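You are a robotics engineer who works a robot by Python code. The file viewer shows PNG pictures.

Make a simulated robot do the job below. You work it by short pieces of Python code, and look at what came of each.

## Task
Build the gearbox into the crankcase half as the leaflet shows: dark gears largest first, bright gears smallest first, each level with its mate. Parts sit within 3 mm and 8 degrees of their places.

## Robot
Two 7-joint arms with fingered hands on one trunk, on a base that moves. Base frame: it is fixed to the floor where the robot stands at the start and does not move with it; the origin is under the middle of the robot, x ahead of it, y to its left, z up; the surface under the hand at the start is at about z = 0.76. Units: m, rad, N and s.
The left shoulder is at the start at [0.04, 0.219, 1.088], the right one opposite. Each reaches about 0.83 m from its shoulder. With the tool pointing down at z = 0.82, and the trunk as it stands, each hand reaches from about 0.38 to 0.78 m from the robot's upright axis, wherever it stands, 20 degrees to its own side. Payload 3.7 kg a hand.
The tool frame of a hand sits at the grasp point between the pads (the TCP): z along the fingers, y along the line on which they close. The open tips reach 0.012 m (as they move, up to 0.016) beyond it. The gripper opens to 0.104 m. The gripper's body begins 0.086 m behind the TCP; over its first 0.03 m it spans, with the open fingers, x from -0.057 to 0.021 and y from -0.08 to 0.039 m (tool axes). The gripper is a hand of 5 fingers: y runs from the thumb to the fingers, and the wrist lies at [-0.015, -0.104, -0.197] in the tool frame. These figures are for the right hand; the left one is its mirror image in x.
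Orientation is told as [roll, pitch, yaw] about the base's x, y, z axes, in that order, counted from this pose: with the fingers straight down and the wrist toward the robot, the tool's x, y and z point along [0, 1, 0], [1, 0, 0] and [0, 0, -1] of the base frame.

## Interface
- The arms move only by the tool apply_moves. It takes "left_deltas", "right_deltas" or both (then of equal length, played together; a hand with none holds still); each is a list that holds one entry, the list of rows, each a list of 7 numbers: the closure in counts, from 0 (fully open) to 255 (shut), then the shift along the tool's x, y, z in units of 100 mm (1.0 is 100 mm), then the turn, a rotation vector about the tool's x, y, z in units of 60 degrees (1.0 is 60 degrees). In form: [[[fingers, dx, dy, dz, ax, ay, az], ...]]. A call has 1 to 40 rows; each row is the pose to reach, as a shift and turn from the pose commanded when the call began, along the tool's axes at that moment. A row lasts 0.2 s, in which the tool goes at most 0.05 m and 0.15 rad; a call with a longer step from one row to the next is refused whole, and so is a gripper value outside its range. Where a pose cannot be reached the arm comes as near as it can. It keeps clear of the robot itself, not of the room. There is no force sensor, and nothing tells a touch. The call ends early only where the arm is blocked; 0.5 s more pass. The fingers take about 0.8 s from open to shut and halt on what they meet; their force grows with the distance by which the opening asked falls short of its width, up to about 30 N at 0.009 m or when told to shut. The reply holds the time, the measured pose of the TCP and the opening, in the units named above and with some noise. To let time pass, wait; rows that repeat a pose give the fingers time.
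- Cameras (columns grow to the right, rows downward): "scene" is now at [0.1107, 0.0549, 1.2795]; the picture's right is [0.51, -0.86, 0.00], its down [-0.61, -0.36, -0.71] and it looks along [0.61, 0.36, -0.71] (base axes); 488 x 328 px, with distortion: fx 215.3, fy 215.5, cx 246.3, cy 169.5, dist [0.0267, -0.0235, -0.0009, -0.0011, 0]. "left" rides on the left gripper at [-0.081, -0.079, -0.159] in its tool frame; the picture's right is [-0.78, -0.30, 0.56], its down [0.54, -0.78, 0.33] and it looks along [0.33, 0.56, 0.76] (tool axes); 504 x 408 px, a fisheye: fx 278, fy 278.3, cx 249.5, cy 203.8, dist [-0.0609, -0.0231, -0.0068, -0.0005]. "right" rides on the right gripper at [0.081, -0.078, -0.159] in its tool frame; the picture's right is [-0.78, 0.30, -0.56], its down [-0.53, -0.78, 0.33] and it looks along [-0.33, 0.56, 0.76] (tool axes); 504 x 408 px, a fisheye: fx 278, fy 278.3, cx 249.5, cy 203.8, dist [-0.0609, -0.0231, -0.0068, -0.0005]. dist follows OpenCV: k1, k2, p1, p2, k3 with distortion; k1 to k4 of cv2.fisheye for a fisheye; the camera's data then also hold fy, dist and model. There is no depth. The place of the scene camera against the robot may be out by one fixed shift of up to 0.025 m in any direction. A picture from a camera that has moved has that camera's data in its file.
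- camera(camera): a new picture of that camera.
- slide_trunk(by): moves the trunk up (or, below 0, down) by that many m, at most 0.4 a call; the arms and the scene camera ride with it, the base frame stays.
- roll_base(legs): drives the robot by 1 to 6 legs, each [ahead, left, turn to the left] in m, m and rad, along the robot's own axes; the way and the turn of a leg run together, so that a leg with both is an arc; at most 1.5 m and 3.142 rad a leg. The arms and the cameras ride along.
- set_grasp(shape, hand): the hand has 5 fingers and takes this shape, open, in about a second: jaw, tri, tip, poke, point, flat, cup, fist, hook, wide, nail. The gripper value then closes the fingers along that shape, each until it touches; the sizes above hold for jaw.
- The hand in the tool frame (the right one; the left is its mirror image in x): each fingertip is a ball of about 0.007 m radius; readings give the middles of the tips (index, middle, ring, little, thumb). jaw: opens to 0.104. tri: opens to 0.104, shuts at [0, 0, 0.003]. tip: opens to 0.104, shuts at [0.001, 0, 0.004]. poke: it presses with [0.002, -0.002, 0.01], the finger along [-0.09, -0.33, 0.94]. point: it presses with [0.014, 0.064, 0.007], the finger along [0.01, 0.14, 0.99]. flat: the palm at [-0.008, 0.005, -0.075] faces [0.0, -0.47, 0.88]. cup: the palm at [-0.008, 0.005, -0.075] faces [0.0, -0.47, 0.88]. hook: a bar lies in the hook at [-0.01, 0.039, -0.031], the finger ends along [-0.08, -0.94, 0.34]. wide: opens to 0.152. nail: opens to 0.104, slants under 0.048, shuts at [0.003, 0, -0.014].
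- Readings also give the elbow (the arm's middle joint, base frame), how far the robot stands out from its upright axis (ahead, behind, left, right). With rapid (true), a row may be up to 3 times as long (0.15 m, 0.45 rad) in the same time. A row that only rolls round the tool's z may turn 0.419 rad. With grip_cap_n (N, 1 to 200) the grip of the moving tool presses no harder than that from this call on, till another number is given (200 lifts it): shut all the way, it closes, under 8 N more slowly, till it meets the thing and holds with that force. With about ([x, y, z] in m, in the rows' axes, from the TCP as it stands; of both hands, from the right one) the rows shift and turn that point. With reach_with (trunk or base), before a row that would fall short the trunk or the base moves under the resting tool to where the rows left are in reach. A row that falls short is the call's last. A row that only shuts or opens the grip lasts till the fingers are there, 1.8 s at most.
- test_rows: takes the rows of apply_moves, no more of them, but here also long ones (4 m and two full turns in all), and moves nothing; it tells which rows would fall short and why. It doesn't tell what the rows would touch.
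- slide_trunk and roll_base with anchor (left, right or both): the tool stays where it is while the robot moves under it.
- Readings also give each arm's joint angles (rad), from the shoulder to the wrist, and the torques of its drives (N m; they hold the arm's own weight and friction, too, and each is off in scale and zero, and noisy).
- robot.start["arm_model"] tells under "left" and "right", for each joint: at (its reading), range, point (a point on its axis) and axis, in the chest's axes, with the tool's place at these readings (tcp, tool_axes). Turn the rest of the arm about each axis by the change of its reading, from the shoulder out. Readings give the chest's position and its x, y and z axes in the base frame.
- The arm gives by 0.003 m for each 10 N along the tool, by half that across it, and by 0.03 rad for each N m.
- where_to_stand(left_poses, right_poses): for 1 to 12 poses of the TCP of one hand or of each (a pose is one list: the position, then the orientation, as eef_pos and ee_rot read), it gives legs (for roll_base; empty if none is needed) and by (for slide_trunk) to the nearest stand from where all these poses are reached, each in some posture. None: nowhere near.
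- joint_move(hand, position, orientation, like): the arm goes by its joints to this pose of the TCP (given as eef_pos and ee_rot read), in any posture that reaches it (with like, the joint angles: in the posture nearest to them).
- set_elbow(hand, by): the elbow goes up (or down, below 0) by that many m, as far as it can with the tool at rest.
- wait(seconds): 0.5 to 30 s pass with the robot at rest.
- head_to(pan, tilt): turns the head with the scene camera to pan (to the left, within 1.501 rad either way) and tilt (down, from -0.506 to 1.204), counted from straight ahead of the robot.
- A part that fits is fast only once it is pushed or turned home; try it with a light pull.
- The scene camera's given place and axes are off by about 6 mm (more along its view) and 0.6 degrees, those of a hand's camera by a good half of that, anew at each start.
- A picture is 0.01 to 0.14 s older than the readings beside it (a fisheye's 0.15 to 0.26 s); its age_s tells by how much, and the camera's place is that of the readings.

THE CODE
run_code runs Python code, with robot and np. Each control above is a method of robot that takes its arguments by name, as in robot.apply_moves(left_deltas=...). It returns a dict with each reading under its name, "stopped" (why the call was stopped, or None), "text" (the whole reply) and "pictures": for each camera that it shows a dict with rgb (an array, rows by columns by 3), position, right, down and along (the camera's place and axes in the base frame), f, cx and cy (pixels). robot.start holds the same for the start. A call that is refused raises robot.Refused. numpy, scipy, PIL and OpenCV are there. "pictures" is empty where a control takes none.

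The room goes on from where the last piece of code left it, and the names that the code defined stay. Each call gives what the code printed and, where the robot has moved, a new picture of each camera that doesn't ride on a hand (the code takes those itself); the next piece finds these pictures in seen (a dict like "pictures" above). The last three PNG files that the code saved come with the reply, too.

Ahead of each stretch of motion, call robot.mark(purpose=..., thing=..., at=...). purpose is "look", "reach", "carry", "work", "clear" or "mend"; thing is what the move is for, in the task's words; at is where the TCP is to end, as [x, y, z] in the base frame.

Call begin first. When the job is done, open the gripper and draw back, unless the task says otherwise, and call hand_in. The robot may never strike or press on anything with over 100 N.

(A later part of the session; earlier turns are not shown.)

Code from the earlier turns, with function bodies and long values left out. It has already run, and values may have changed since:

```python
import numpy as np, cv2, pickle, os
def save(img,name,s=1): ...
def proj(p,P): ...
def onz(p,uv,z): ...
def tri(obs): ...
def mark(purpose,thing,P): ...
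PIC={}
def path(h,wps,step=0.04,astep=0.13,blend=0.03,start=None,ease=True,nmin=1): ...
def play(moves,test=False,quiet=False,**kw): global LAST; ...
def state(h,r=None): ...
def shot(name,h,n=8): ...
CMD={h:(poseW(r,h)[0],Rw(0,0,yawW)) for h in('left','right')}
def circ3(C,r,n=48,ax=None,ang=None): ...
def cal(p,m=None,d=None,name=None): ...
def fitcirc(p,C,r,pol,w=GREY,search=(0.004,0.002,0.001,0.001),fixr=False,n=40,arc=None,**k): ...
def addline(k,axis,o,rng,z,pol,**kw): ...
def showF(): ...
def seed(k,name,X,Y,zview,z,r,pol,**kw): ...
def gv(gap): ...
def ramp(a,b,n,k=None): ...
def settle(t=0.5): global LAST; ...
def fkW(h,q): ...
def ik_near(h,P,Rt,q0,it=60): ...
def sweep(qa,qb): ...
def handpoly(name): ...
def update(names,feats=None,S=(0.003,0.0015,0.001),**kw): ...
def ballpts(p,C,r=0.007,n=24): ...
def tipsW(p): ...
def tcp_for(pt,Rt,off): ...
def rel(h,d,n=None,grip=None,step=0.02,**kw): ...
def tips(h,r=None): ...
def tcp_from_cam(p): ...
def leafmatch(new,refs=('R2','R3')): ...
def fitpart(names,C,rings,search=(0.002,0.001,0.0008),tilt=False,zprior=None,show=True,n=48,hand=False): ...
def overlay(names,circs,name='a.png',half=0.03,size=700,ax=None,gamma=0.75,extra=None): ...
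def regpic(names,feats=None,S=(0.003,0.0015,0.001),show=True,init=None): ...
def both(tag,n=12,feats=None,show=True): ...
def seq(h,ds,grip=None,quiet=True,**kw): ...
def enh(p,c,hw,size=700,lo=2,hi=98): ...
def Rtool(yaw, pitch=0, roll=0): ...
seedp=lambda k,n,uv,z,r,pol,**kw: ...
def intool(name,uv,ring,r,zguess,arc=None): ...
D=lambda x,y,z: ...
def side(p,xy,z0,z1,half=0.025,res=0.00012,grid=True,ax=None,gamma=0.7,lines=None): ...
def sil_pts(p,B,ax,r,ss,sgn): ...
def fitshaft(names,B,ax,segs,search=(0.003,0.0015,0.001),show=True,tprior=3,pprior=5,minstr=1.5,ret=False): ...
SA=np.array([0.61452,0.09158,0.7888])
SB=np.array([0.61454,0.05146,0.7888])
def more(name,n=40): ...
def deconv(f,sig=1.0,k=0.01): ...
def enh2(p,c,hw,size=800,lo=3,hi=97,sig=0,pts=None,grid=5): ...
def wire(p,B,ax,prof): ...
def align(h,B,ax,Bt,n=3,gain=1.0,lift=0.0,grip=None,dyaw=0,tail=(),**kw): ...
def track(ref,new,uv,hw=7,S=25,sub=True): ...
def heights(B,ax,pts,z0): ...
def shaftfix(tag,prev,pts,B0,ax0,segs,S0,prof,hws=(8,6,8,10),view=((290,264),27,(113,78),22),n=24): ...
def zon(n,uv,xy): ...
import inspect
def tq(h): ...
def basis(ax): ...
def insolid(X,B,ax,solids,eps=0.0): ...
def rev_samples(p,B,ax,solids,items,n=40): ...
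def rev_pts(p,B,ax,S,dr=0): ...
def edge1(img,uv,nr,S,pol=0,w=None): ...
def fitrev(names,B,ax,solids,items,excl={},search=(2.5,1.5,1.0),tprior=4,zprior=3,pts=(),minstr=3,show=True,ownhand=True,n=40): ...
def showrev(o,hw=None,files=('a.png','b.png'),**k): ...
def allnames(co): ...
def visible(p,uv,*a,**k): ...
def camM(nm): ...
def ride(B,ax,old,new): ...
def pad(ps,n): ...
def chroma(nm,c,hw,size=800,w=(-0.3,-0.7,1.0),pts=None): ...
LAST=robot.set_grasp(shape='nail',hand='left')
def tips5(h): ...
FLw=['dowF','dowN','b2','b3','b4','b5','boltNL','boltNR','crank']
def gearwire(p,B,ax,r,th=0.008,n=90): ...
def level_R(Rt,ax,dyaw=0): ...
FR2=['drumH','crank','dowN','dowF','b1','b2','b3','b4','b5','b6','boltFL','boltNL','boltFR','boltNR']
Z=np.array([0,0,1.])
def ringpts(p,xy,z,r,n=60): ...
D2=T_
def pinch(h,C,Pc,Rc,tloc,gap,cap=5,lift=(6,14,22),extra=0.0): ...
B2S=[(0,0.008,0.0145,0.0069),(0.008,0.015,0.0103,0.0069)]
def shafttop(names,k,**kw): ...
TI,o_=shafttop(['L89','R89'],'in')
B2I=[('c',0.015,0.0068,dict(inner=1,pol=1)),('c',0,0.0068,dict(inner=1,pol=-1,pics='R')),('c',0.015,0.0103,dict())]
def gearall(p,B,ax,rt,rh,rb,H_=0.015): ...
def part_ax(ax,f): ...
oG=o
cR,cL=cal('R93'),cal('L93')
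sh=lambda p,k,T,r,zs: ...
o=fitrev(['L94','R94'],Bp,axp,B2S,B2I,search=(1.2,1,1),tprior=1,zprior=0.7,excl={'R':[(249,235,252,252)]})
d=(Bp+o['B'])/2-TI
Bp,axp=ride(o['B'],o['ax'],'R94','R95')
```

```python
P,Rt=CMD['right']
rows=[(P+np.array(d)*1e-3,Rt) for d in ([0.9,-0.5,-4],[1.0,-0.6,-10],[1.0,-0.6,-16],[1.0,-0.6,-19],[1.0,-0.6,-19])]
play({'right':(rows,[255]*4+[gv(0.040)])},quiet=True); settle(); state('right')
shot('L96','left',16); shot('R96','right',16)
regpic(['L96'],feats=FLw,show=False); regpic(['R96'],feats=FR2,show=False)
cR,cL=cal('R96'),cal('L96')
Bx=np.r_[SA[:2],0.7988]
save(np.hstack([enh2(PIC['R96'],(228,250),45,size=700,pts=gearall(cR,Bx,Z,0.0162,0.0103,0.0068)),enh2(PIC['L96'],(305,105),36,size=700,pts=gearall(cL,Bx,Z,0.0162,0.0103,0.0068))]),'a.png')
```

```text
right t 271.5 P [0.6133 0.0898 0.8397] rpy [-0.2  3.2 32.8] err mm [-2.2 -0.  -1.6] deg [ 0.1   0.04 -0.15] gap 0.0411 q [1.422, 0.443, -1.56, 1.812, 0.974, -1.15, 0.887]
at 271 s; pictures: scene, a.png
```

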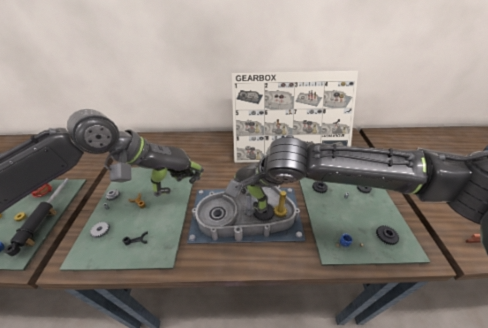

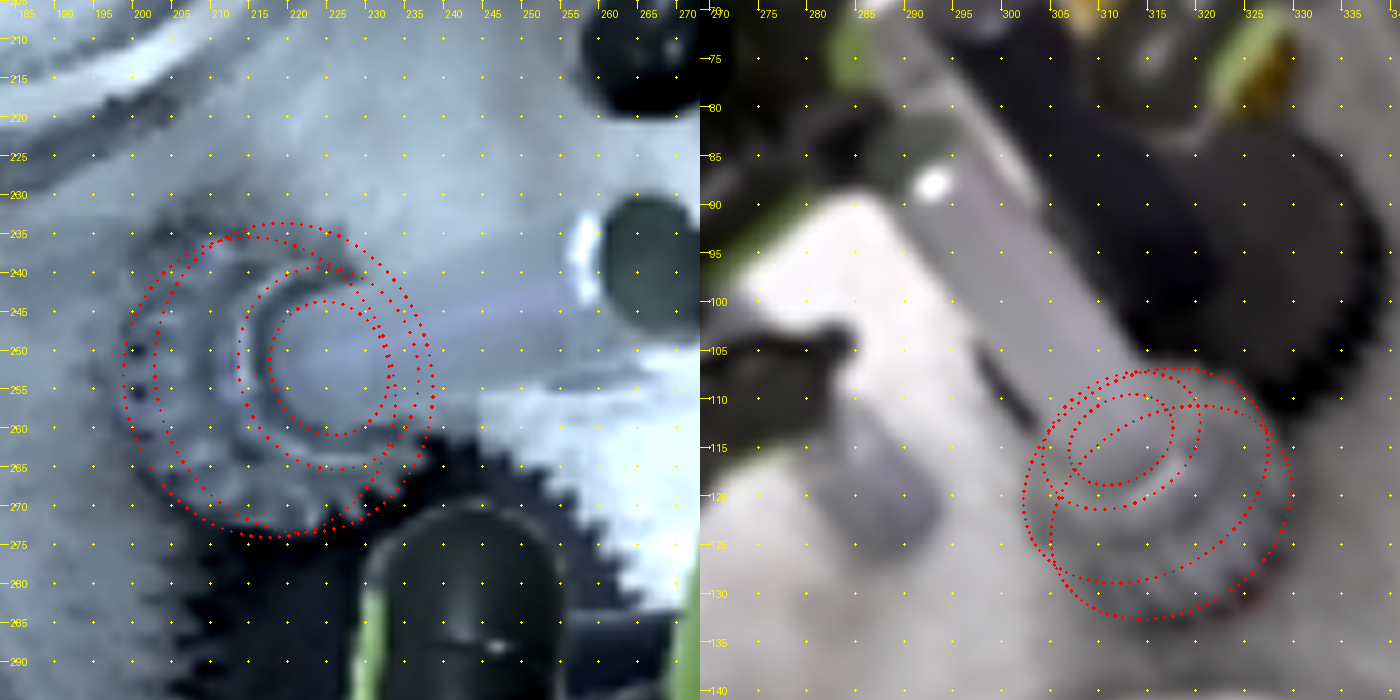

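```python
P,R0_=CMD['right']; RG=Rtool(12,2)
G=np.r_[D2[:2],0.785]-RG@np.array([0.002,-0.001,-0.012])*np.array([1,1,0])+np.array([0,0.0015,0])
mark('clear','smallest bright gear',P+np.array([0,0,0.06]))
ps=path('right',[(np.array([P[0],P[1],0.90]),R0_),(np.array([0.59,-0.08,0.90]),Rtool(22,2)),(np.array([G[0],G[1]+0.01,0.835]),RG),(G,RG)],blend=0.02)
n=len(ps); play({'right':(ps,None)},test=True)
mark('reach','second dark gear',np.r_[G[:2],0.768])
play({'right':(ps,[gv(0.040)]*3+ramp(gv(0.040),gv(0.035),n-3,1))},quiet=True); settle(); state('right')
shot('R97','right',16)
p=cal('R97'); Pc,Rc=tcp_from_cam(p); print(np.round((CMD['right'][0]-Pc)*1e3,1))
f_=fitcirc(p,D2,0.0086,1,search=(0.004,0.002,0.001,0.001),hand=False); print(np.round(f_['C'],4),f_['r'],f_['n'],np.round((f_['C']-Pc)@Rc*1e3,1))
save(PIC['R97']['rgb'],'a.png',2); save(enh2(PIC['R97'],(240,250),50,pts=gearall(p,f_['C']-Z*0.015,Z,0.026,0.012,0.0085)),'b.png')
```

```text
every row is in reach
right fingertips at the last pose, as now bent (base frame): [[0.634, 0.006, 0.798], [0.617, -0.021, 0.832], [0.624, -0.035, 0.841], [0.63, -0.045, 0.847], [0.59, -0.027, 0.801]]
right t 275.7 P [ 0.5517 -0.2678  0.7849] rpy [ 0.1  2.2 12. ] err mm [ 0.2 -0.5 -0.1] deg [ 0.01  0.24 -0.02] gap 0.0359 q [1.276, 1.457, -1.628, 2.054, 1.03, -0.738, 0.599]
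[-0.3  1.6 -1. ]
[ 0.5509 -0.2667  0.782 ] 0.00853935692723784 40 [ 2.4 -0.3  4. ]
at 276 s; pictures: scene, a.png, b.png
```

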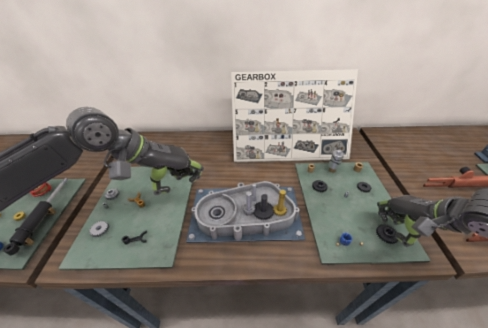

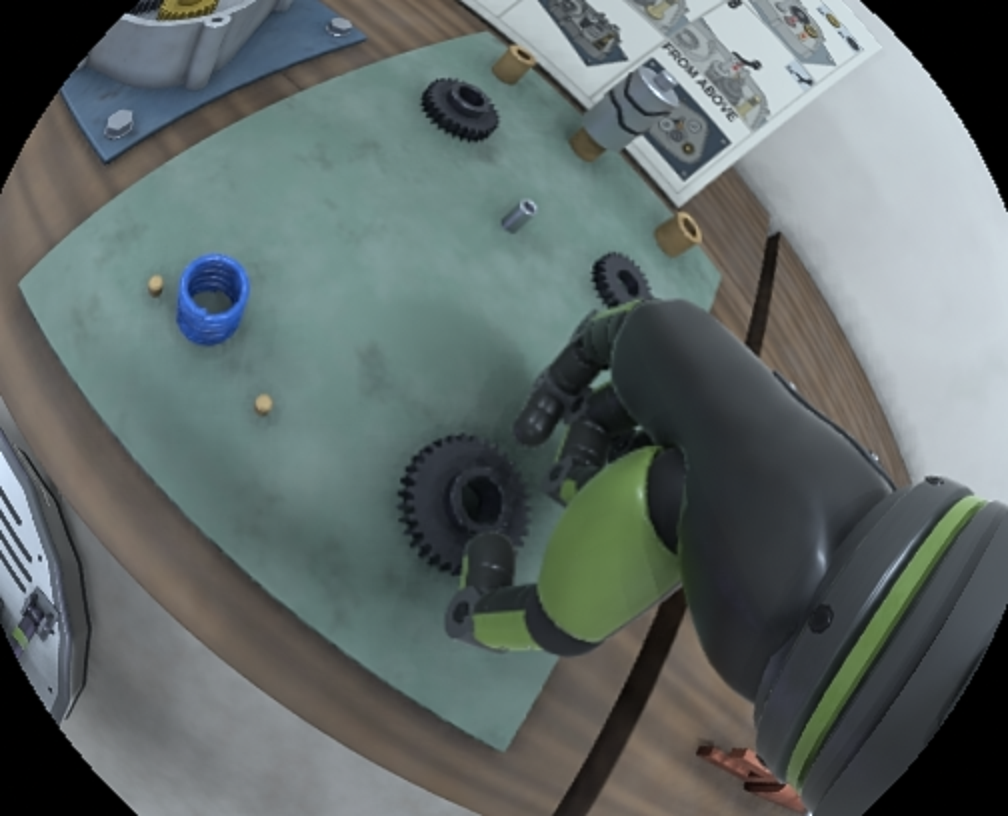

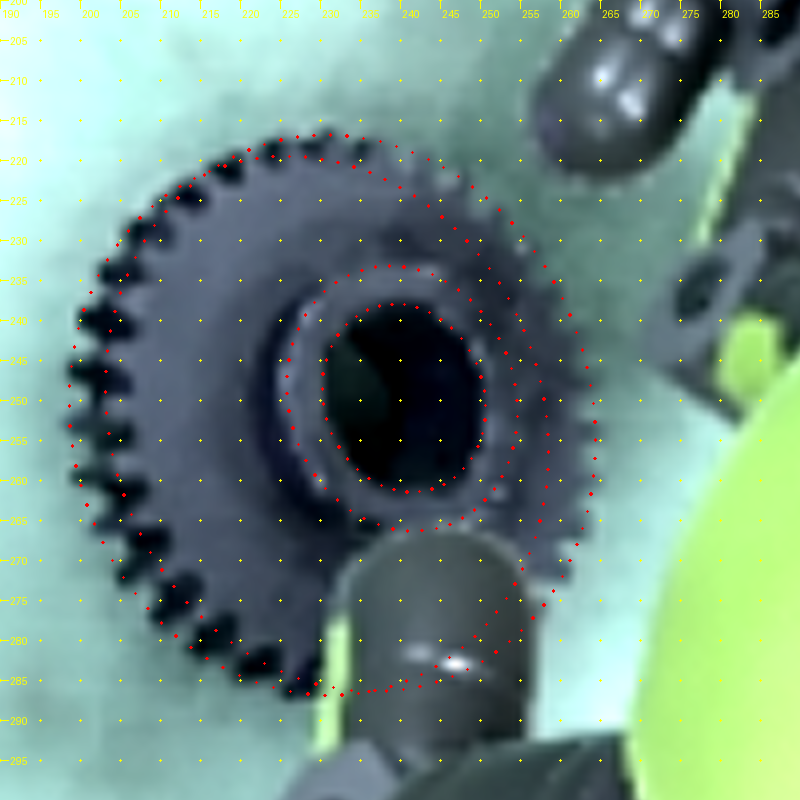

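```python
pinch('right',f_['C'],Pc,Rc,(2.5,-0.8,-14.2),0.035,cap=9)
mark('carry','second dark gear',(SB[0],SB[1],0.84))
seq('right',[[0,0,4],[0,0,10],[0,0,16]])
shot('R98','right',16); print(tips5('right'))
p=cal('R98'); Pc,Rc=tcp_from_cam(p)
D2S=[(0,0.008,0.0245,0.0085),(0.008,0.015,0.012,0.0085)]
D2I=[('c',0.015,0.0085,dict(inner=1,pol=1)),('c',0,0.0085,dict(inner=1,pol=-1))]
o=fitrev(['R98'],Pc+Rc@np.array([0.0025,-0.0008,0.001]),[0,0,1],D2S,D2I,search=(3,2,1),tprior=6,zprior=0.7)
print(np.round((o['B']-Pc)@Rc*1e3,1))
save(enh2(PIC['R98'],(250,245),48,pts=gearall(p,o['B'],o['ax'],0.026,0.012,0.0085),hi=90),'b.png')
```

```text
right t 277.5 P [ 0.5535 -0.2684  0.7697] rpy [ 0.1  1.7 12. ] err mm [ 2.1 -1.   2.9] deg [ 0.18 -0.31  0.04] gap 0.0249 q [1.241, 1.445, -1.642, 2.032, 0.981, -0.693, 0.627]
{'right_joint torques': [6.1, 3.5, 3.9, 1.4, 0.0, -0.4, -0.3]}
right t 279.2 P [ 0.551  -0.2691  0.7831] rpy [ 0.1  2.2 11.9] err mm [-0.3 -1.7  0.3] deg [ 0.01  0.24 -0.08] gap 0.0183 q [1.262, 1.459, -1.62, 2.054, 1.023, -0.735, 0.602]
[[  1.6  14.9 -13.7]
 [-10.   -2.8 -58.1]
 [-26.2  -6.5 -65. ]
 [-37.6  -6.4 -70. ]
 [  1.6 -20.1 -13.5]]
B [ 0.5506  -0.27125  0.78274] tilt deg [-4.9  11.53] sd mm [0.94 0.65 0.69] [3.2  2.48] {'R98': (12, 17)} dr [0.2, 0.1]
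[-1.8 -0.4  0.9]
at 279 s; pictures: scene, b.png
```

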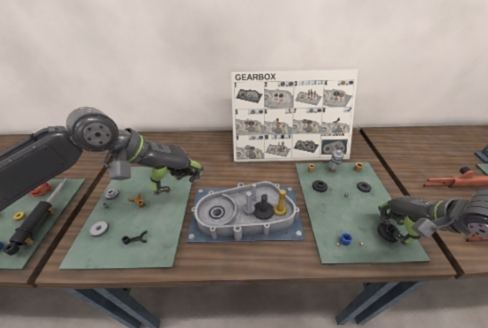

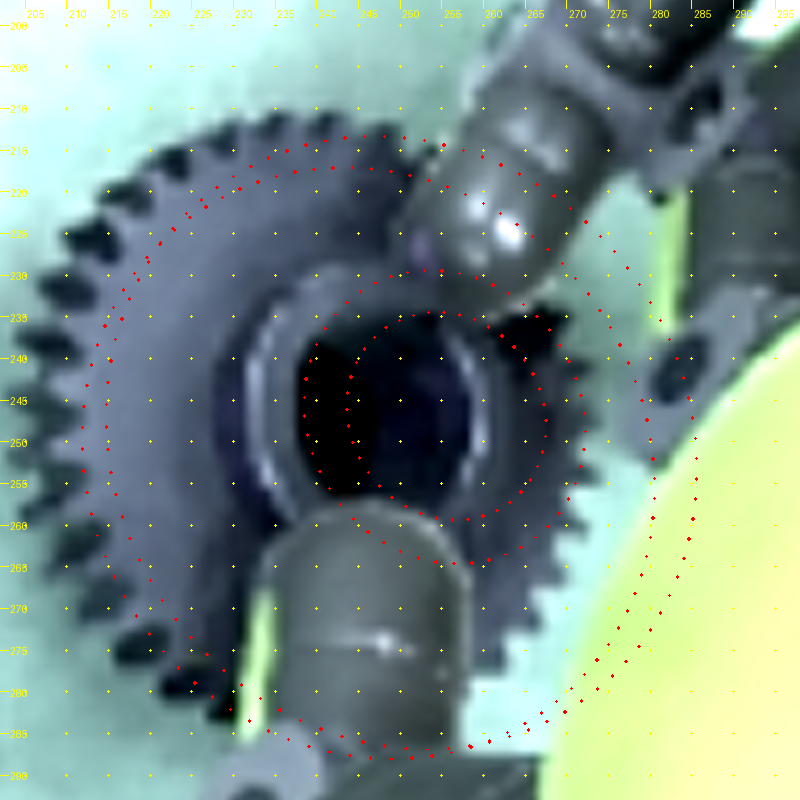

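```python
best=[]
for zb in (0.005,0.0075,0.010):
    T_=onz(p,(248.3,246),(Pc+Rc@np.array([0,0,zb-0.015]))[2])
    o=fitrev(['R98'],T_-Z*0.015,[0,0,1],D2S,[('c',0.015,0.0085,dict(inner=1,pol=1)),('c',0.008,0.0245,dict(free=1,pol=1)),('c',0,0.0245,dict(free=1,pol=1))],search=(2,1.5,1),tprior=4,zprior=0.1,excl={'R':[(230,255,262,300),(248,200,290,236),(275,200,300,300)]})
    print(zb,np.round((o['B']-Pc)@Rc*1e3,1),np.round((o['B']+o['ax']*0.015-Pc)@Rc*1e3,1)); best.append(o)
save(np.hstack([enh2(PIC['R98'],(243,247),44,size=520,pts=gearall(p,o['B'],o['ax'],0.026,0.012,0.0085),hi=90) for o in best]),'b.png')
```

```text
B [ 0.54837 -0.26356  0.77862] tilt deg [-1.96 -5.7 ] sd mm [0.21 0.13 0.1 ] [0.76 0.61] {'R98': (38, 50)} dr [0.2, 1.3, 0.6]
0.005 [ 6.2 -0.8  5. ] [ 4.8 -2.2 -9.8]
B [ 0.54991 -0.26532  0.77612] tilt deg [-2.68 -2.54] sd mm [0.25 0.39 0.1 ] [0.9  1.63] {'R98': (36, 40)} dr [0.1, 0.3, 0.3]
0.0075 [4.1 0.4 7.5] [ 3.6 -1.  -7.4]
B [ 0.55145 -0.2663   0.77363] tilt deg [-3.   -2.41] sd mm [0.27 0.4  0.1 ] [0.96 1.67] {'R98': (35, 40)} dr [0.3, 0.5, 0.7]
0.01 [2.8 1.8 9.9] [ 2.4  0.4 -5. ]
at 279 s; pictures: b.png
```

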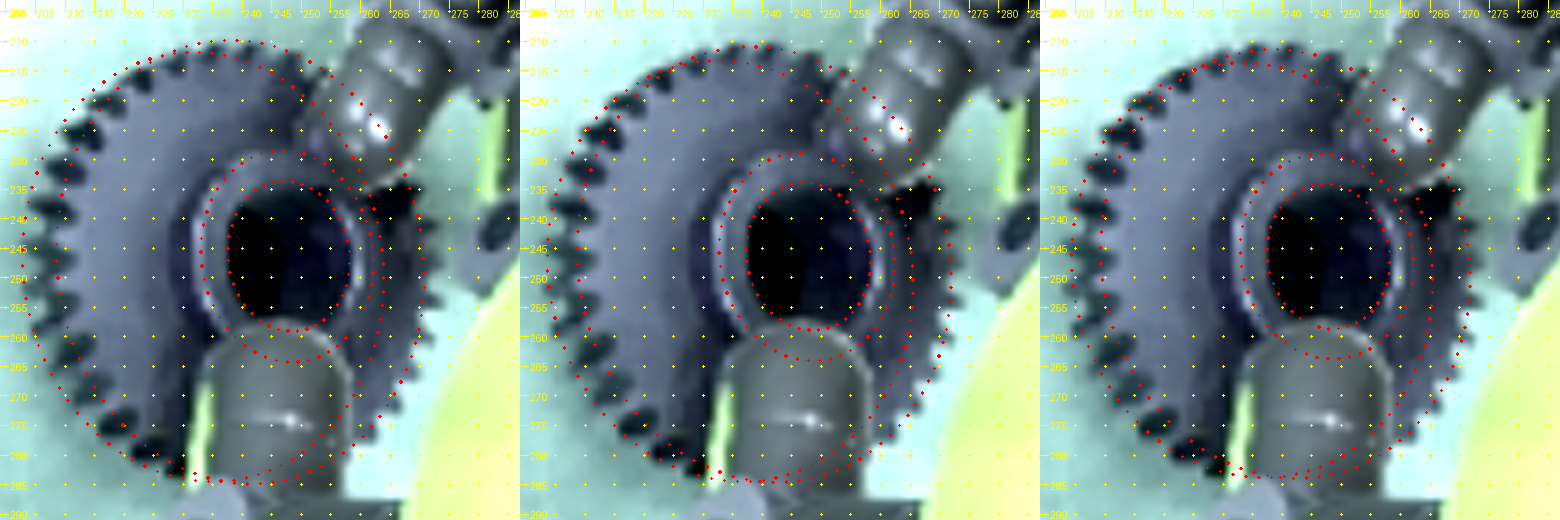

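```python
settle(1.2); state('right')
shot('R99','right',12)
for uv in ((248,246),(210,238),(228,215),(217,272),(270,250),(262,222),(246,270)):
    t_,s_=track('R98','R99',uv,hw=10 if uv==(248,246) else 6,S=3); print(uv,np.round(t_-np.array(uv),2),s_)
```

```text
right t 280.4 P [ 0.5509 -0.2693  0.783 ] rpy [-0.1  2.2 11.9] err mm [-0.4 -1.9  0.2] deg [-0.1   0.22 -0.07] gap 0.0183 q [1.262, 1.459, -1.62, 2.054, 1.023, -0.733, 0.602]
(248, 246) [-0.02 -0.12] 0.99
(210, 238) [ 0.01 -0.02] 1.0
(228, 215) [ 0.02 -0.03] 1.0
(217, 272) [0.08 0.07] 0.99
(270, 250) [0.03 0.05] 1.0
(262, 222) [-0.01 -0.06] 1.0
(246, 270) [ 0.06 -0.01] 1.0
at 280 s; pictures: scene
```

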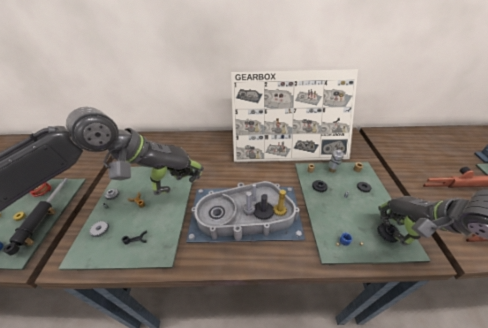

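```python
TO,o_=shafttop(['L89','R89'],'out',s0=0.025)
oG=best[1]; bt=(oG['B']-Pc)@Rc; P,R0_=CMD['right']
Rt=level_R(R0_,part_ax(oG['ax'],0.8),-3)
H=TO+np.array([0,0,0.008])-Rt@bt+np.array([0.0,0.0012,0])
ps=path('right',[(P+np.array([0.002,0.008,0.055]),Rt),(np.array([0.59,-0.10,0.90]),Rt),(np.array([H[0],H[1],0.90]),Rt),(H,Rt)],blend=0.014,step=0.024)
print(len(ps),np.round([p[0] for p in ps[-6:]],3))
play({'right':(ps,None)},quiet=True); settle(); state('right')
shot('L100','left',24); shot('R100','right',24)
regpic(['L100'],feats=FLw,show=False); regpic(['R100'],feats=FR2,show=False)
Bp,axp=ride(oG['B'],oG['ax'],'R99','R100'); print(np.round((Bp-TO)*1e3,2))
cR,cL=cal('R100'),cal('L100')
save(enh2(PIC['R100'],(240,247),46,pts=gearall(cR,Bp,axp,0.026,0.012,0.0085),hi=90),'a.png')
save(enh2(PIC['L100'],(292,62),34,pts=gearall(cL,Bp,axp,0.026,0.012,0.0085)),'b.png')
```

```text
B [0.61497 0.05185 0.78882] tilt deg [-0.28  0.16] sd mm [0.46 0.51 0.22] [0.46 0.51] {'L89': (58, 74), 'R89': (59, 69)} dr [-0.5, 0.0, 0.6, 0.3]
out [0.6147 0.052  0.8547] [0.11 0.57]
20 [[ 0.606 -0.006  0.9  ]
 [ 0.61   0.017  0.9  ]
 [ 0.614  0.039  0.9  ]
 [ 0.615  0.049  0.888]
 [ 0.615  0.049  0.876]
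 [ 0.615  0.049  0.87 ]]
right t 285.8 P [0.6165 0.0492 0.8682] rpy [-1.7  4.5  8.9] err mm [ 1.1 -0.2 -2.1] deg [-0.11 -0.06  0.04] gap 0.0157 q [1.478, 0.461, -1.524, 1.881, 0.944, -1.45, 1.269]
[ 1.39 -0.08  6.6 ]
at 286 s; pictures: scene, a.png, b.png
```

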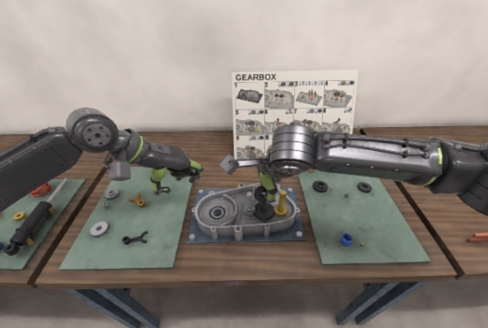

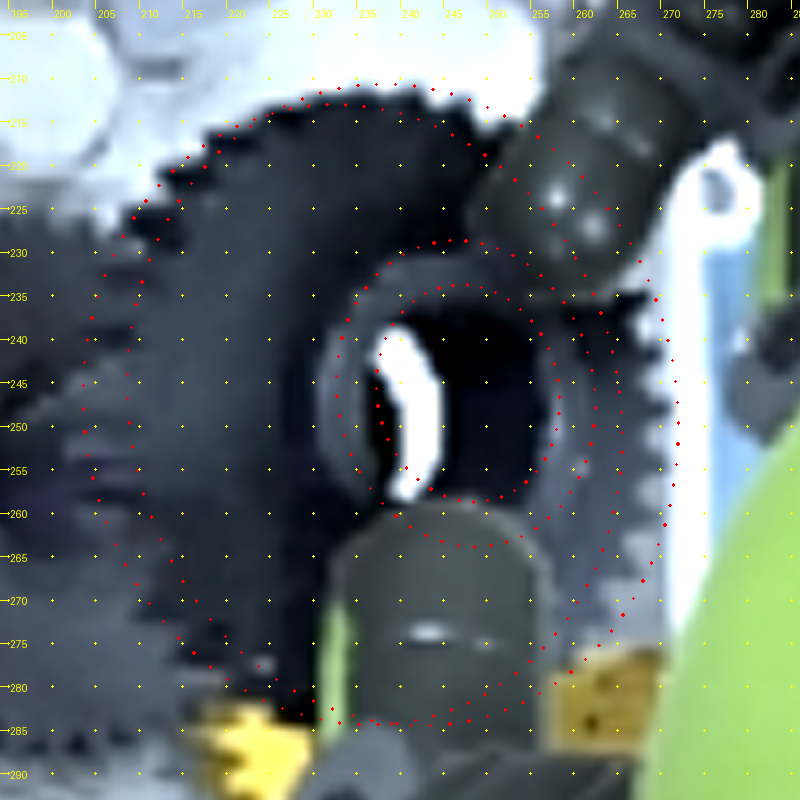

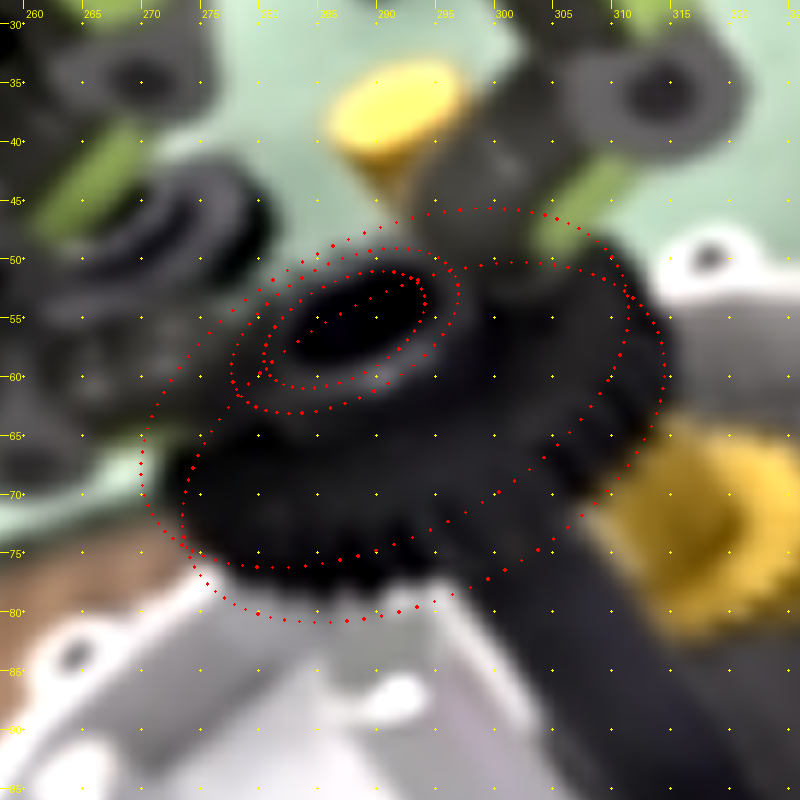

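```python
T_,res=tri([(cR,(246.2,248.2)),(cL,(288.4,55.2))]); print(np.round(T_,4),res)
D2I=[('c',0.015,0.0083,dict(inner=1,pol=1)),('c',0,0.0085,dict(inner=1,pol=-1,pics='R')),('c',0.008,0.0247,dict(free=1,pol=1)),('c',0,0.0247,dict(free=1,pol=1))]
EXR=[(230,257,262,300),(248,200,290,236),(195,228,214,290),(214,280,232,295)]
o=fitrev(['L100','R100'],T_-Z*0.015,[0,0,1],D2S,D2I,search=(2,1.5,1),tprior=4,zprior=1.5,excl={'R':EXR+[(234,236,241,260)],'L':[(260,45,279,66),(292,35,308,52),(297,70,308,85)]},n=72)
print(np.round((o['B']-TO)*1e3,2))
Pc,Rc=tcp_from_cam(cR); print(np.round((o['B']-Pc)@Rc*1e3,1))
save(enh2(PIC['R100'],(240,247),42,pts=np.vstack([gearall(cR,o['B'],o['ax'],0.026,0.012,0.0085),proj(cR,circ3(TO,0.0078,50))]),hi=90),'a.png')
save(enh2(PIC['L100'],(294,66),28,pts=np.vstack([gearall(cL,o['B'],o['ax'],0.026,0.012,0.0085),sh(cL,'out',TO,0.008,(0.825,))]),hi=80),'b.png')
```

```text
[0.6135 0.0528 0.8774] [[0.2, -0.3], [0.2, -0.0]]
B [0.61364 0.05384 0.86291] tilt deg [-1.98 -4.58] sd mm [0.13 0.13 0.17] [0.4  0.36] {'L100': (93, 119), 'R100': (61, 77)} dr [-0.2, -0.0, 1.0, 0.8, 0.4, 0.5, 1.3, 0.5]
[-1.01  1.81  8.2 ]
[ 6.5 -1.7  5.8]
at 286 s; pictures: a.png, b.png
```

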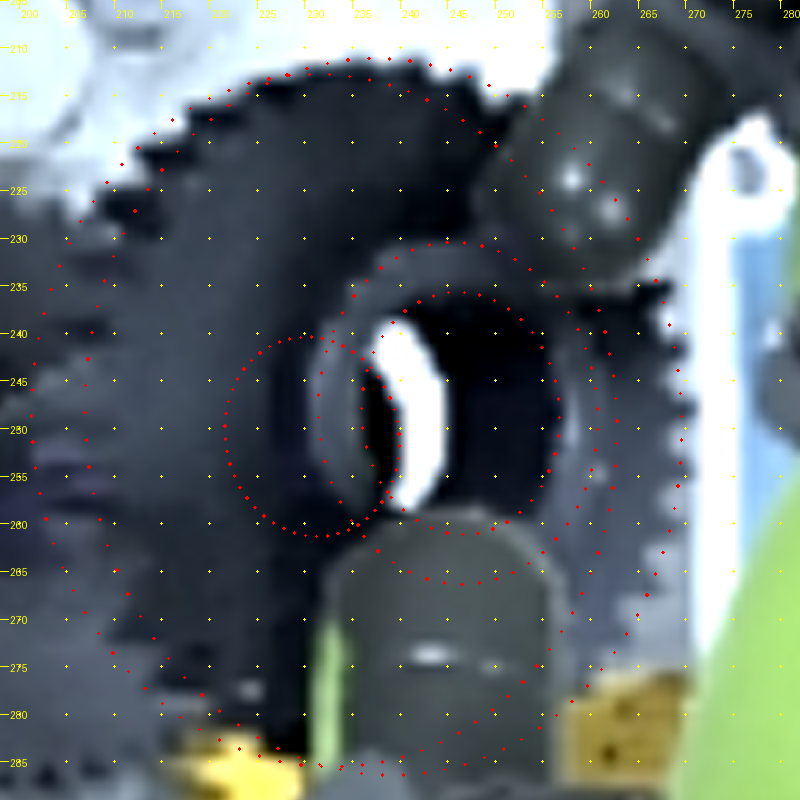

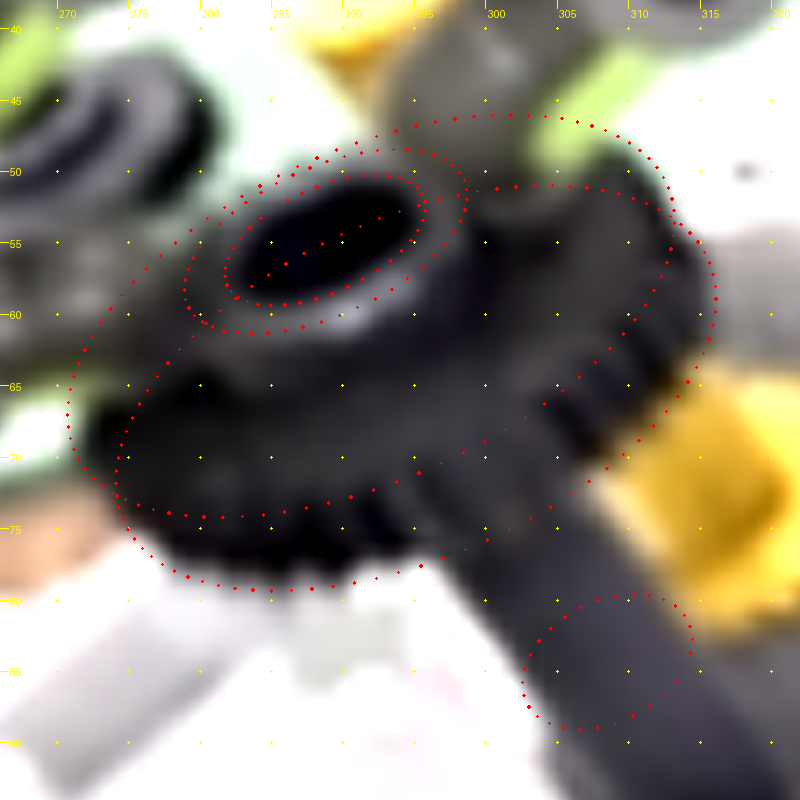

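```python
oG=o
align('right',o['B'],part_ax(o['ax'],0.9),TO+np.array([-0.0002,-0.0002,0.0028]),n=3)
shot('L101','left',24); shot('R101','right',24)
regpic(['L101'],feats=FLw,show=False); regpic(['R101'],feats=FR2,show=False)
Bp,axp=ride(oG['B'],oG['ax'],'R100','R101'); print(np.round((Bp-TO)*1e3,2),np.round(np.degrees(axp[:2]),2))
cR,cL=cal('R101'),cal('L101')
o=fitrev(['L101','R101'],Bp,axp,D2S,D2I,search=(2,1.5,1),tprior=2,zprior=1.5,excl={'R':EXR+[(234,236,241,260)],'L':[(260,45,281,70),(294,35,310,56),(297,73,310,88)]},n=72)
print(np.round((o['B']-TO)*1e3,2))
save(enh2(PIC['R101'],(240,247),42,pts=np.vstack([gearall(cR,o['B'],o['ax'],0.026,0.012,0.0085),proj(cR,circ3(TO,0.0078,50))]),hi=90),'a.png')
save(enh2(PIC['L101'],(296,70),28,pts=np.vstack([gearall(cL,o['B'],o['ax'],0.026,0.012,0.0085),sh(cL,'out',TO,0.008,(0.825,))]),hi=80),'b.png')
```

```text
right t 287.4 P [0.6165 0.0487 0.8644] rpy [-5.2  7.2  8.6] err mm [ 0.   0.8 -0.8] deg [0.09 0.29 0.05] gap 0.0152 q [1.492, 0.415, -1.541, 1.827, 0.977, -1.497, 1.232]
[-0.76  0.37  3.31] [-0.06 -0.64]
B [0.6147  0.05309 0.85709] tilt deg [ 0.67 -2.4 ] sd mm [0.13 0.16 0.19] [0.47 0.39] {'L101': (90, 112), 'R101': (56, 66)} dr [-0.3, 0.0, 1.1, 1.0, 0.1, 0.3, 1.2, 1.3]
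[0.05 1.05 2.37]
at 287 s; pictures: scene, a.png, b.png
```

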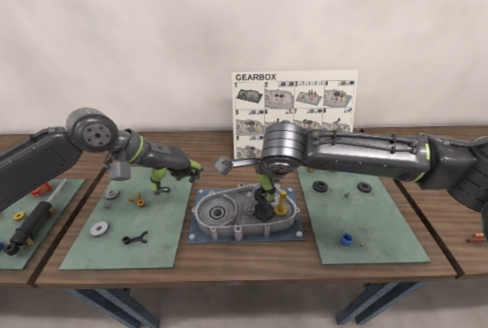

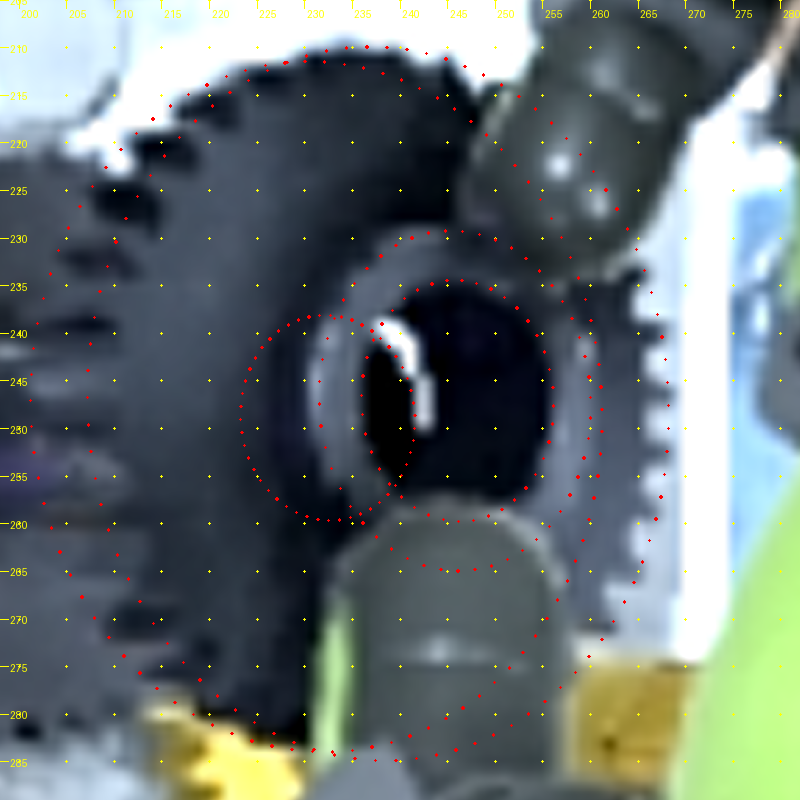

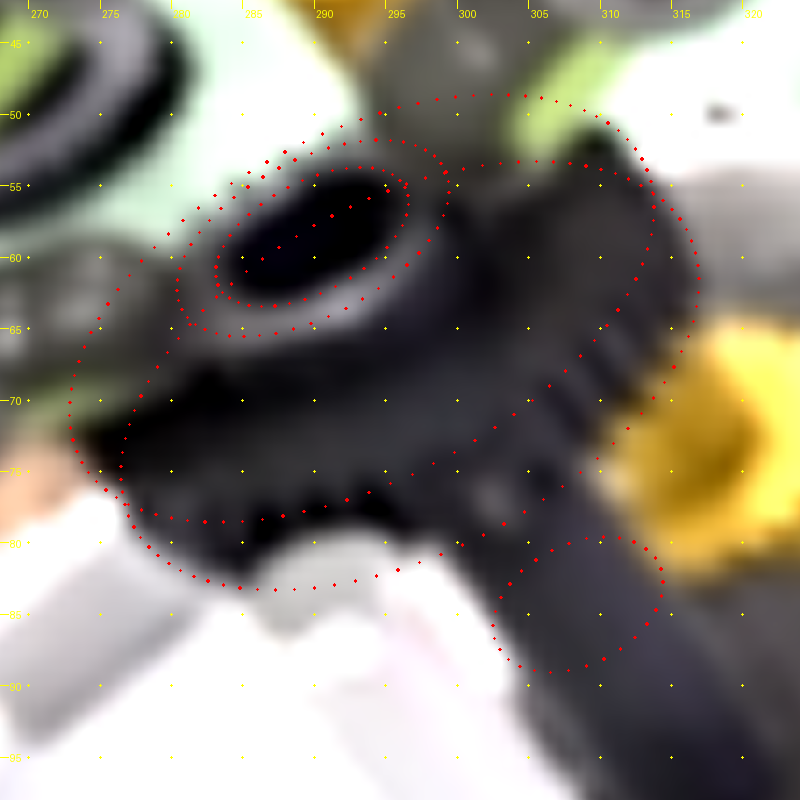

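```python
print(tq('right'))
align('right',o['B'],part_ax(o['ax'],0.5),np.r_[TO[:2]+np.array([0,0.0002]),o['B'][2]-0.001],n=1,tail=[[0,0,-2],[0,0,-4.5],[0,0,-7]])
print(tq('right'))
shot('L102','left',16); shot('R102','right',16)
regpic(['L102'],feats=FLw,show=False); regpic(['R102'],feats=FR2,show=False)
Bp,axp=ride(o['B'],o['ax'],'R101','R102'); print(np.round((Bp-TO)*1e3,2),np.round(np.degrees(axp[:2]),2))
cR,cL=cal('R102'),cal('L102')
save(np.hstack([enh2(PIC['R102'],(240,247),42,size=700,pts=gearall(cR,Bp,axp,0.026,0.012,0.0085),hi=90),enh2(PIC['L102'],(298,74),30,size=700,pts=gearall(cL,Bp,axp,0.026,0.012,0.0085),hi=80)]),'a.png')
```

```text
{'right_joint torques': [16.3, 0.1, 7.1, 0.7, -0.7, 0.1, -0.0]}
right t 289.1 P [0.6162 0.0464 0.8568] rpy [-6.8  6.9  8.3] err mm [-0.2 -0.8 -0.5] deg [-0.25  0.17 -0.1 ] gap 0.0152 q [1.485, 0.403, -1.559, 1.82, 0.956, -1.508, 1.234]
{'right_joint torques': [16.2, 0.6, 7.2, 0.8, -0.8, 0.0, -0.0]}
[ 0.41 -0.53 -5.07] [ 0.26 -0.99]
at 289 s; pictures: scene, a.png
```

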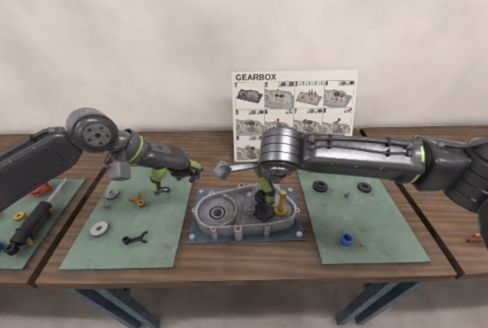

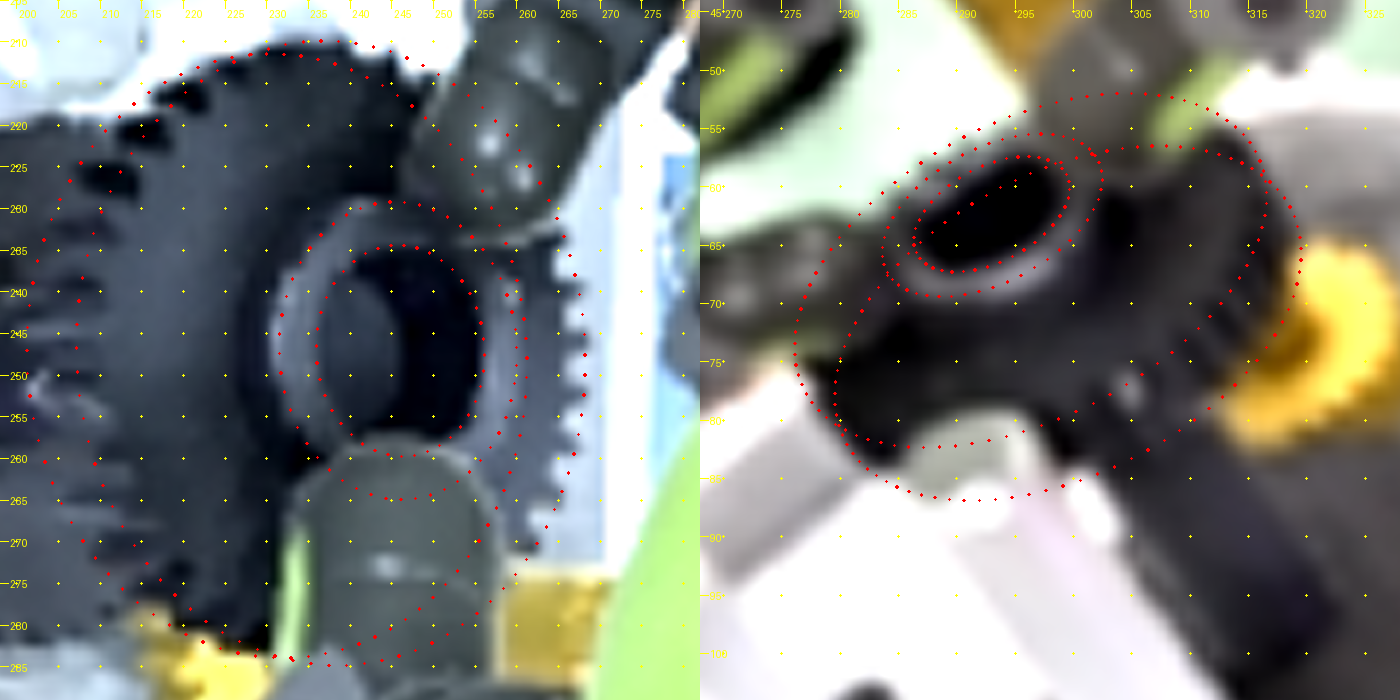

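```python
P,Rt=CMD['right']
rows=[(P+np.array(d)*1e-3,Rt) for d in ([-0.1,0.1,-3],[-0.2,0.2,-7],[-0.2,0.2,-10],[-0.2,0.2,-10])]
play({'right':(rows,[255]*3+[gv(0.036)])},quiet=True); settle(); state('right')
shot('L103','left',16); shot('R103','right',16)
regpic(['L103'],feats=FLw,show=False); regpic(['R103'],feats=FR2,show=False)
cR,cL=cal('R103'),cal('L103')
Bx=np.r_[SB[:2],0.7988]
save(np.hstack([enh2(PIC['R103'],(218,245),52,size=700,pts=gearall(cR,Bx,Z,0.026,0.012,0.0085),hi=90),enh2(PIC['L103'],(310,92),38,size=700,pts=gearall(cL,Bx,Z,0.026,0.012,0.0085))]),'a.png')
```

```text
right t 291.4 P [0.6164 0.0451 0.8476] rpy [-6.8  6.9  8.3] err mm [ 0.2 -2.3  0.3] deg [-0.25  0.17 -0.1 ] gap 0.0362 q [1.477, 0.403, -1.583, 1.82, 0.939, -1.487, 1.25]
at 291 s; pictures: scene, a.png
```

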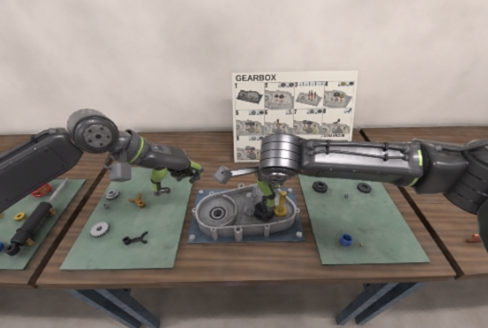

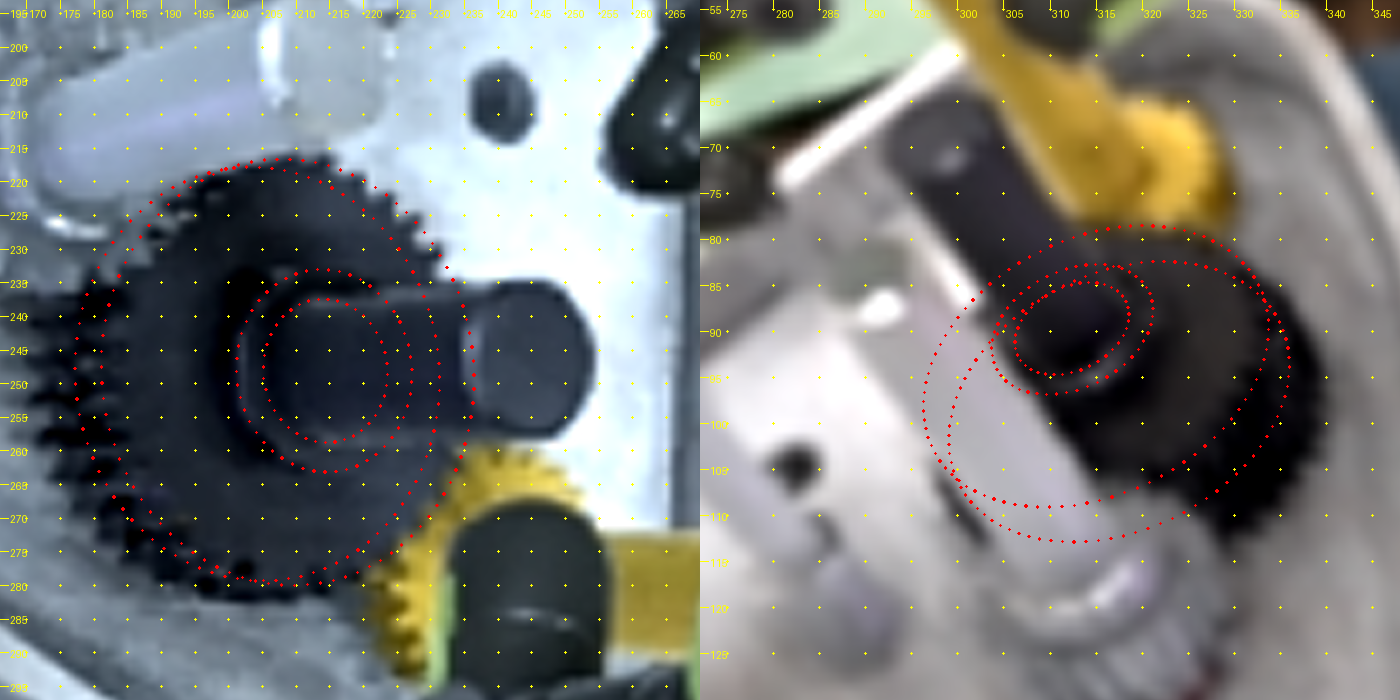

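```python
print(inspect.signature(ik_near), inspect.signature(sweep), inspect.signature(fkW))
print([np.round(j['range'],2).tolist() for j in robot.start['arm_model']['left']['joints']] if isinstance(robot.start['arm_model']['left'],dict) and 'joints' in robot.start['arm_model']['left'] else str(robot.start['arm_model']['left'])[:900])
r_=ik_near('left',CMD['left'][0],CMD['left'][1],np.array(LAST['left_joint angles'])); print(r_)
save(np.hstack([enh2(PIC['L76'],(203,358),34,size=700),enh2(PIC['L76'],(370,338),56,size=700)]),'a.png')
save(np.hstack([enh2(PIC['R92'],(133,35),16,size=600),enh2(PIC['R92'],(58,66),22,size=600)]),'b.png')
save(np.hstack([enh2(PIC['L57'],(352,392),40,size=600),enh2(PIC['R71'],(160,24),20,size=600)]),'c.png')
```

```text
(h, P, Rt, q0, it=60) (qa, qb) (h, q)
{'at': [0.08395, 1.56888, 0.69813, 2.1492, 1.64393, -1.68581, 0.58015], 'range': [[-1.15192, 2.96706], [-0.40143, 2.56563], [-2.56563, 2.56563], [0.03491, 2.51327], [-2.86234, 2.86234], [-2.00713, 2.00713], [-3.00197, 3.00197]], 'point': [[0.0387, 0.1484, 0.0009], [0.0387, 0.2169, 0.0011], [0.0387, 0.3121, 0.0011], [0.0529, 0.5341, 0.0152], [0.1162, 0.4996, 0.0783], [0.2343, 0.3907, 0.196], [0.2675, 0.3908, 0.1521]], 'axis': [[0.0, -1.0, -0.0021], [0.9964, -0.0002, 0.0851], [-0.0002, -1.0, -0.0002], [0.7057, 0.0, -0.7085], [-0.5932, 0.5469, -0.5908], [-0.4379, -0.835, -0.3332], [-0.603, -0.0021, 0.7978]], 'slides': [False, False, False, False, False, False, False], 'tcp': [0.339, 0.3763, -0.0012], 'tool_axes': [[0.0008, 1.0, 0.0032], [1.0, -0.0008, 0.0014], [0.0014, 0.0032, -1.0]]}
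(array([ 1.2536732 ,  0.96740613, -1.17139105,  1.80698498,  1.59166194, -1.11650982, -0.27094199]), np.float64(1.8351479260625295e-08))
at 291 s; pictures: a.png, b.png, c.png
```

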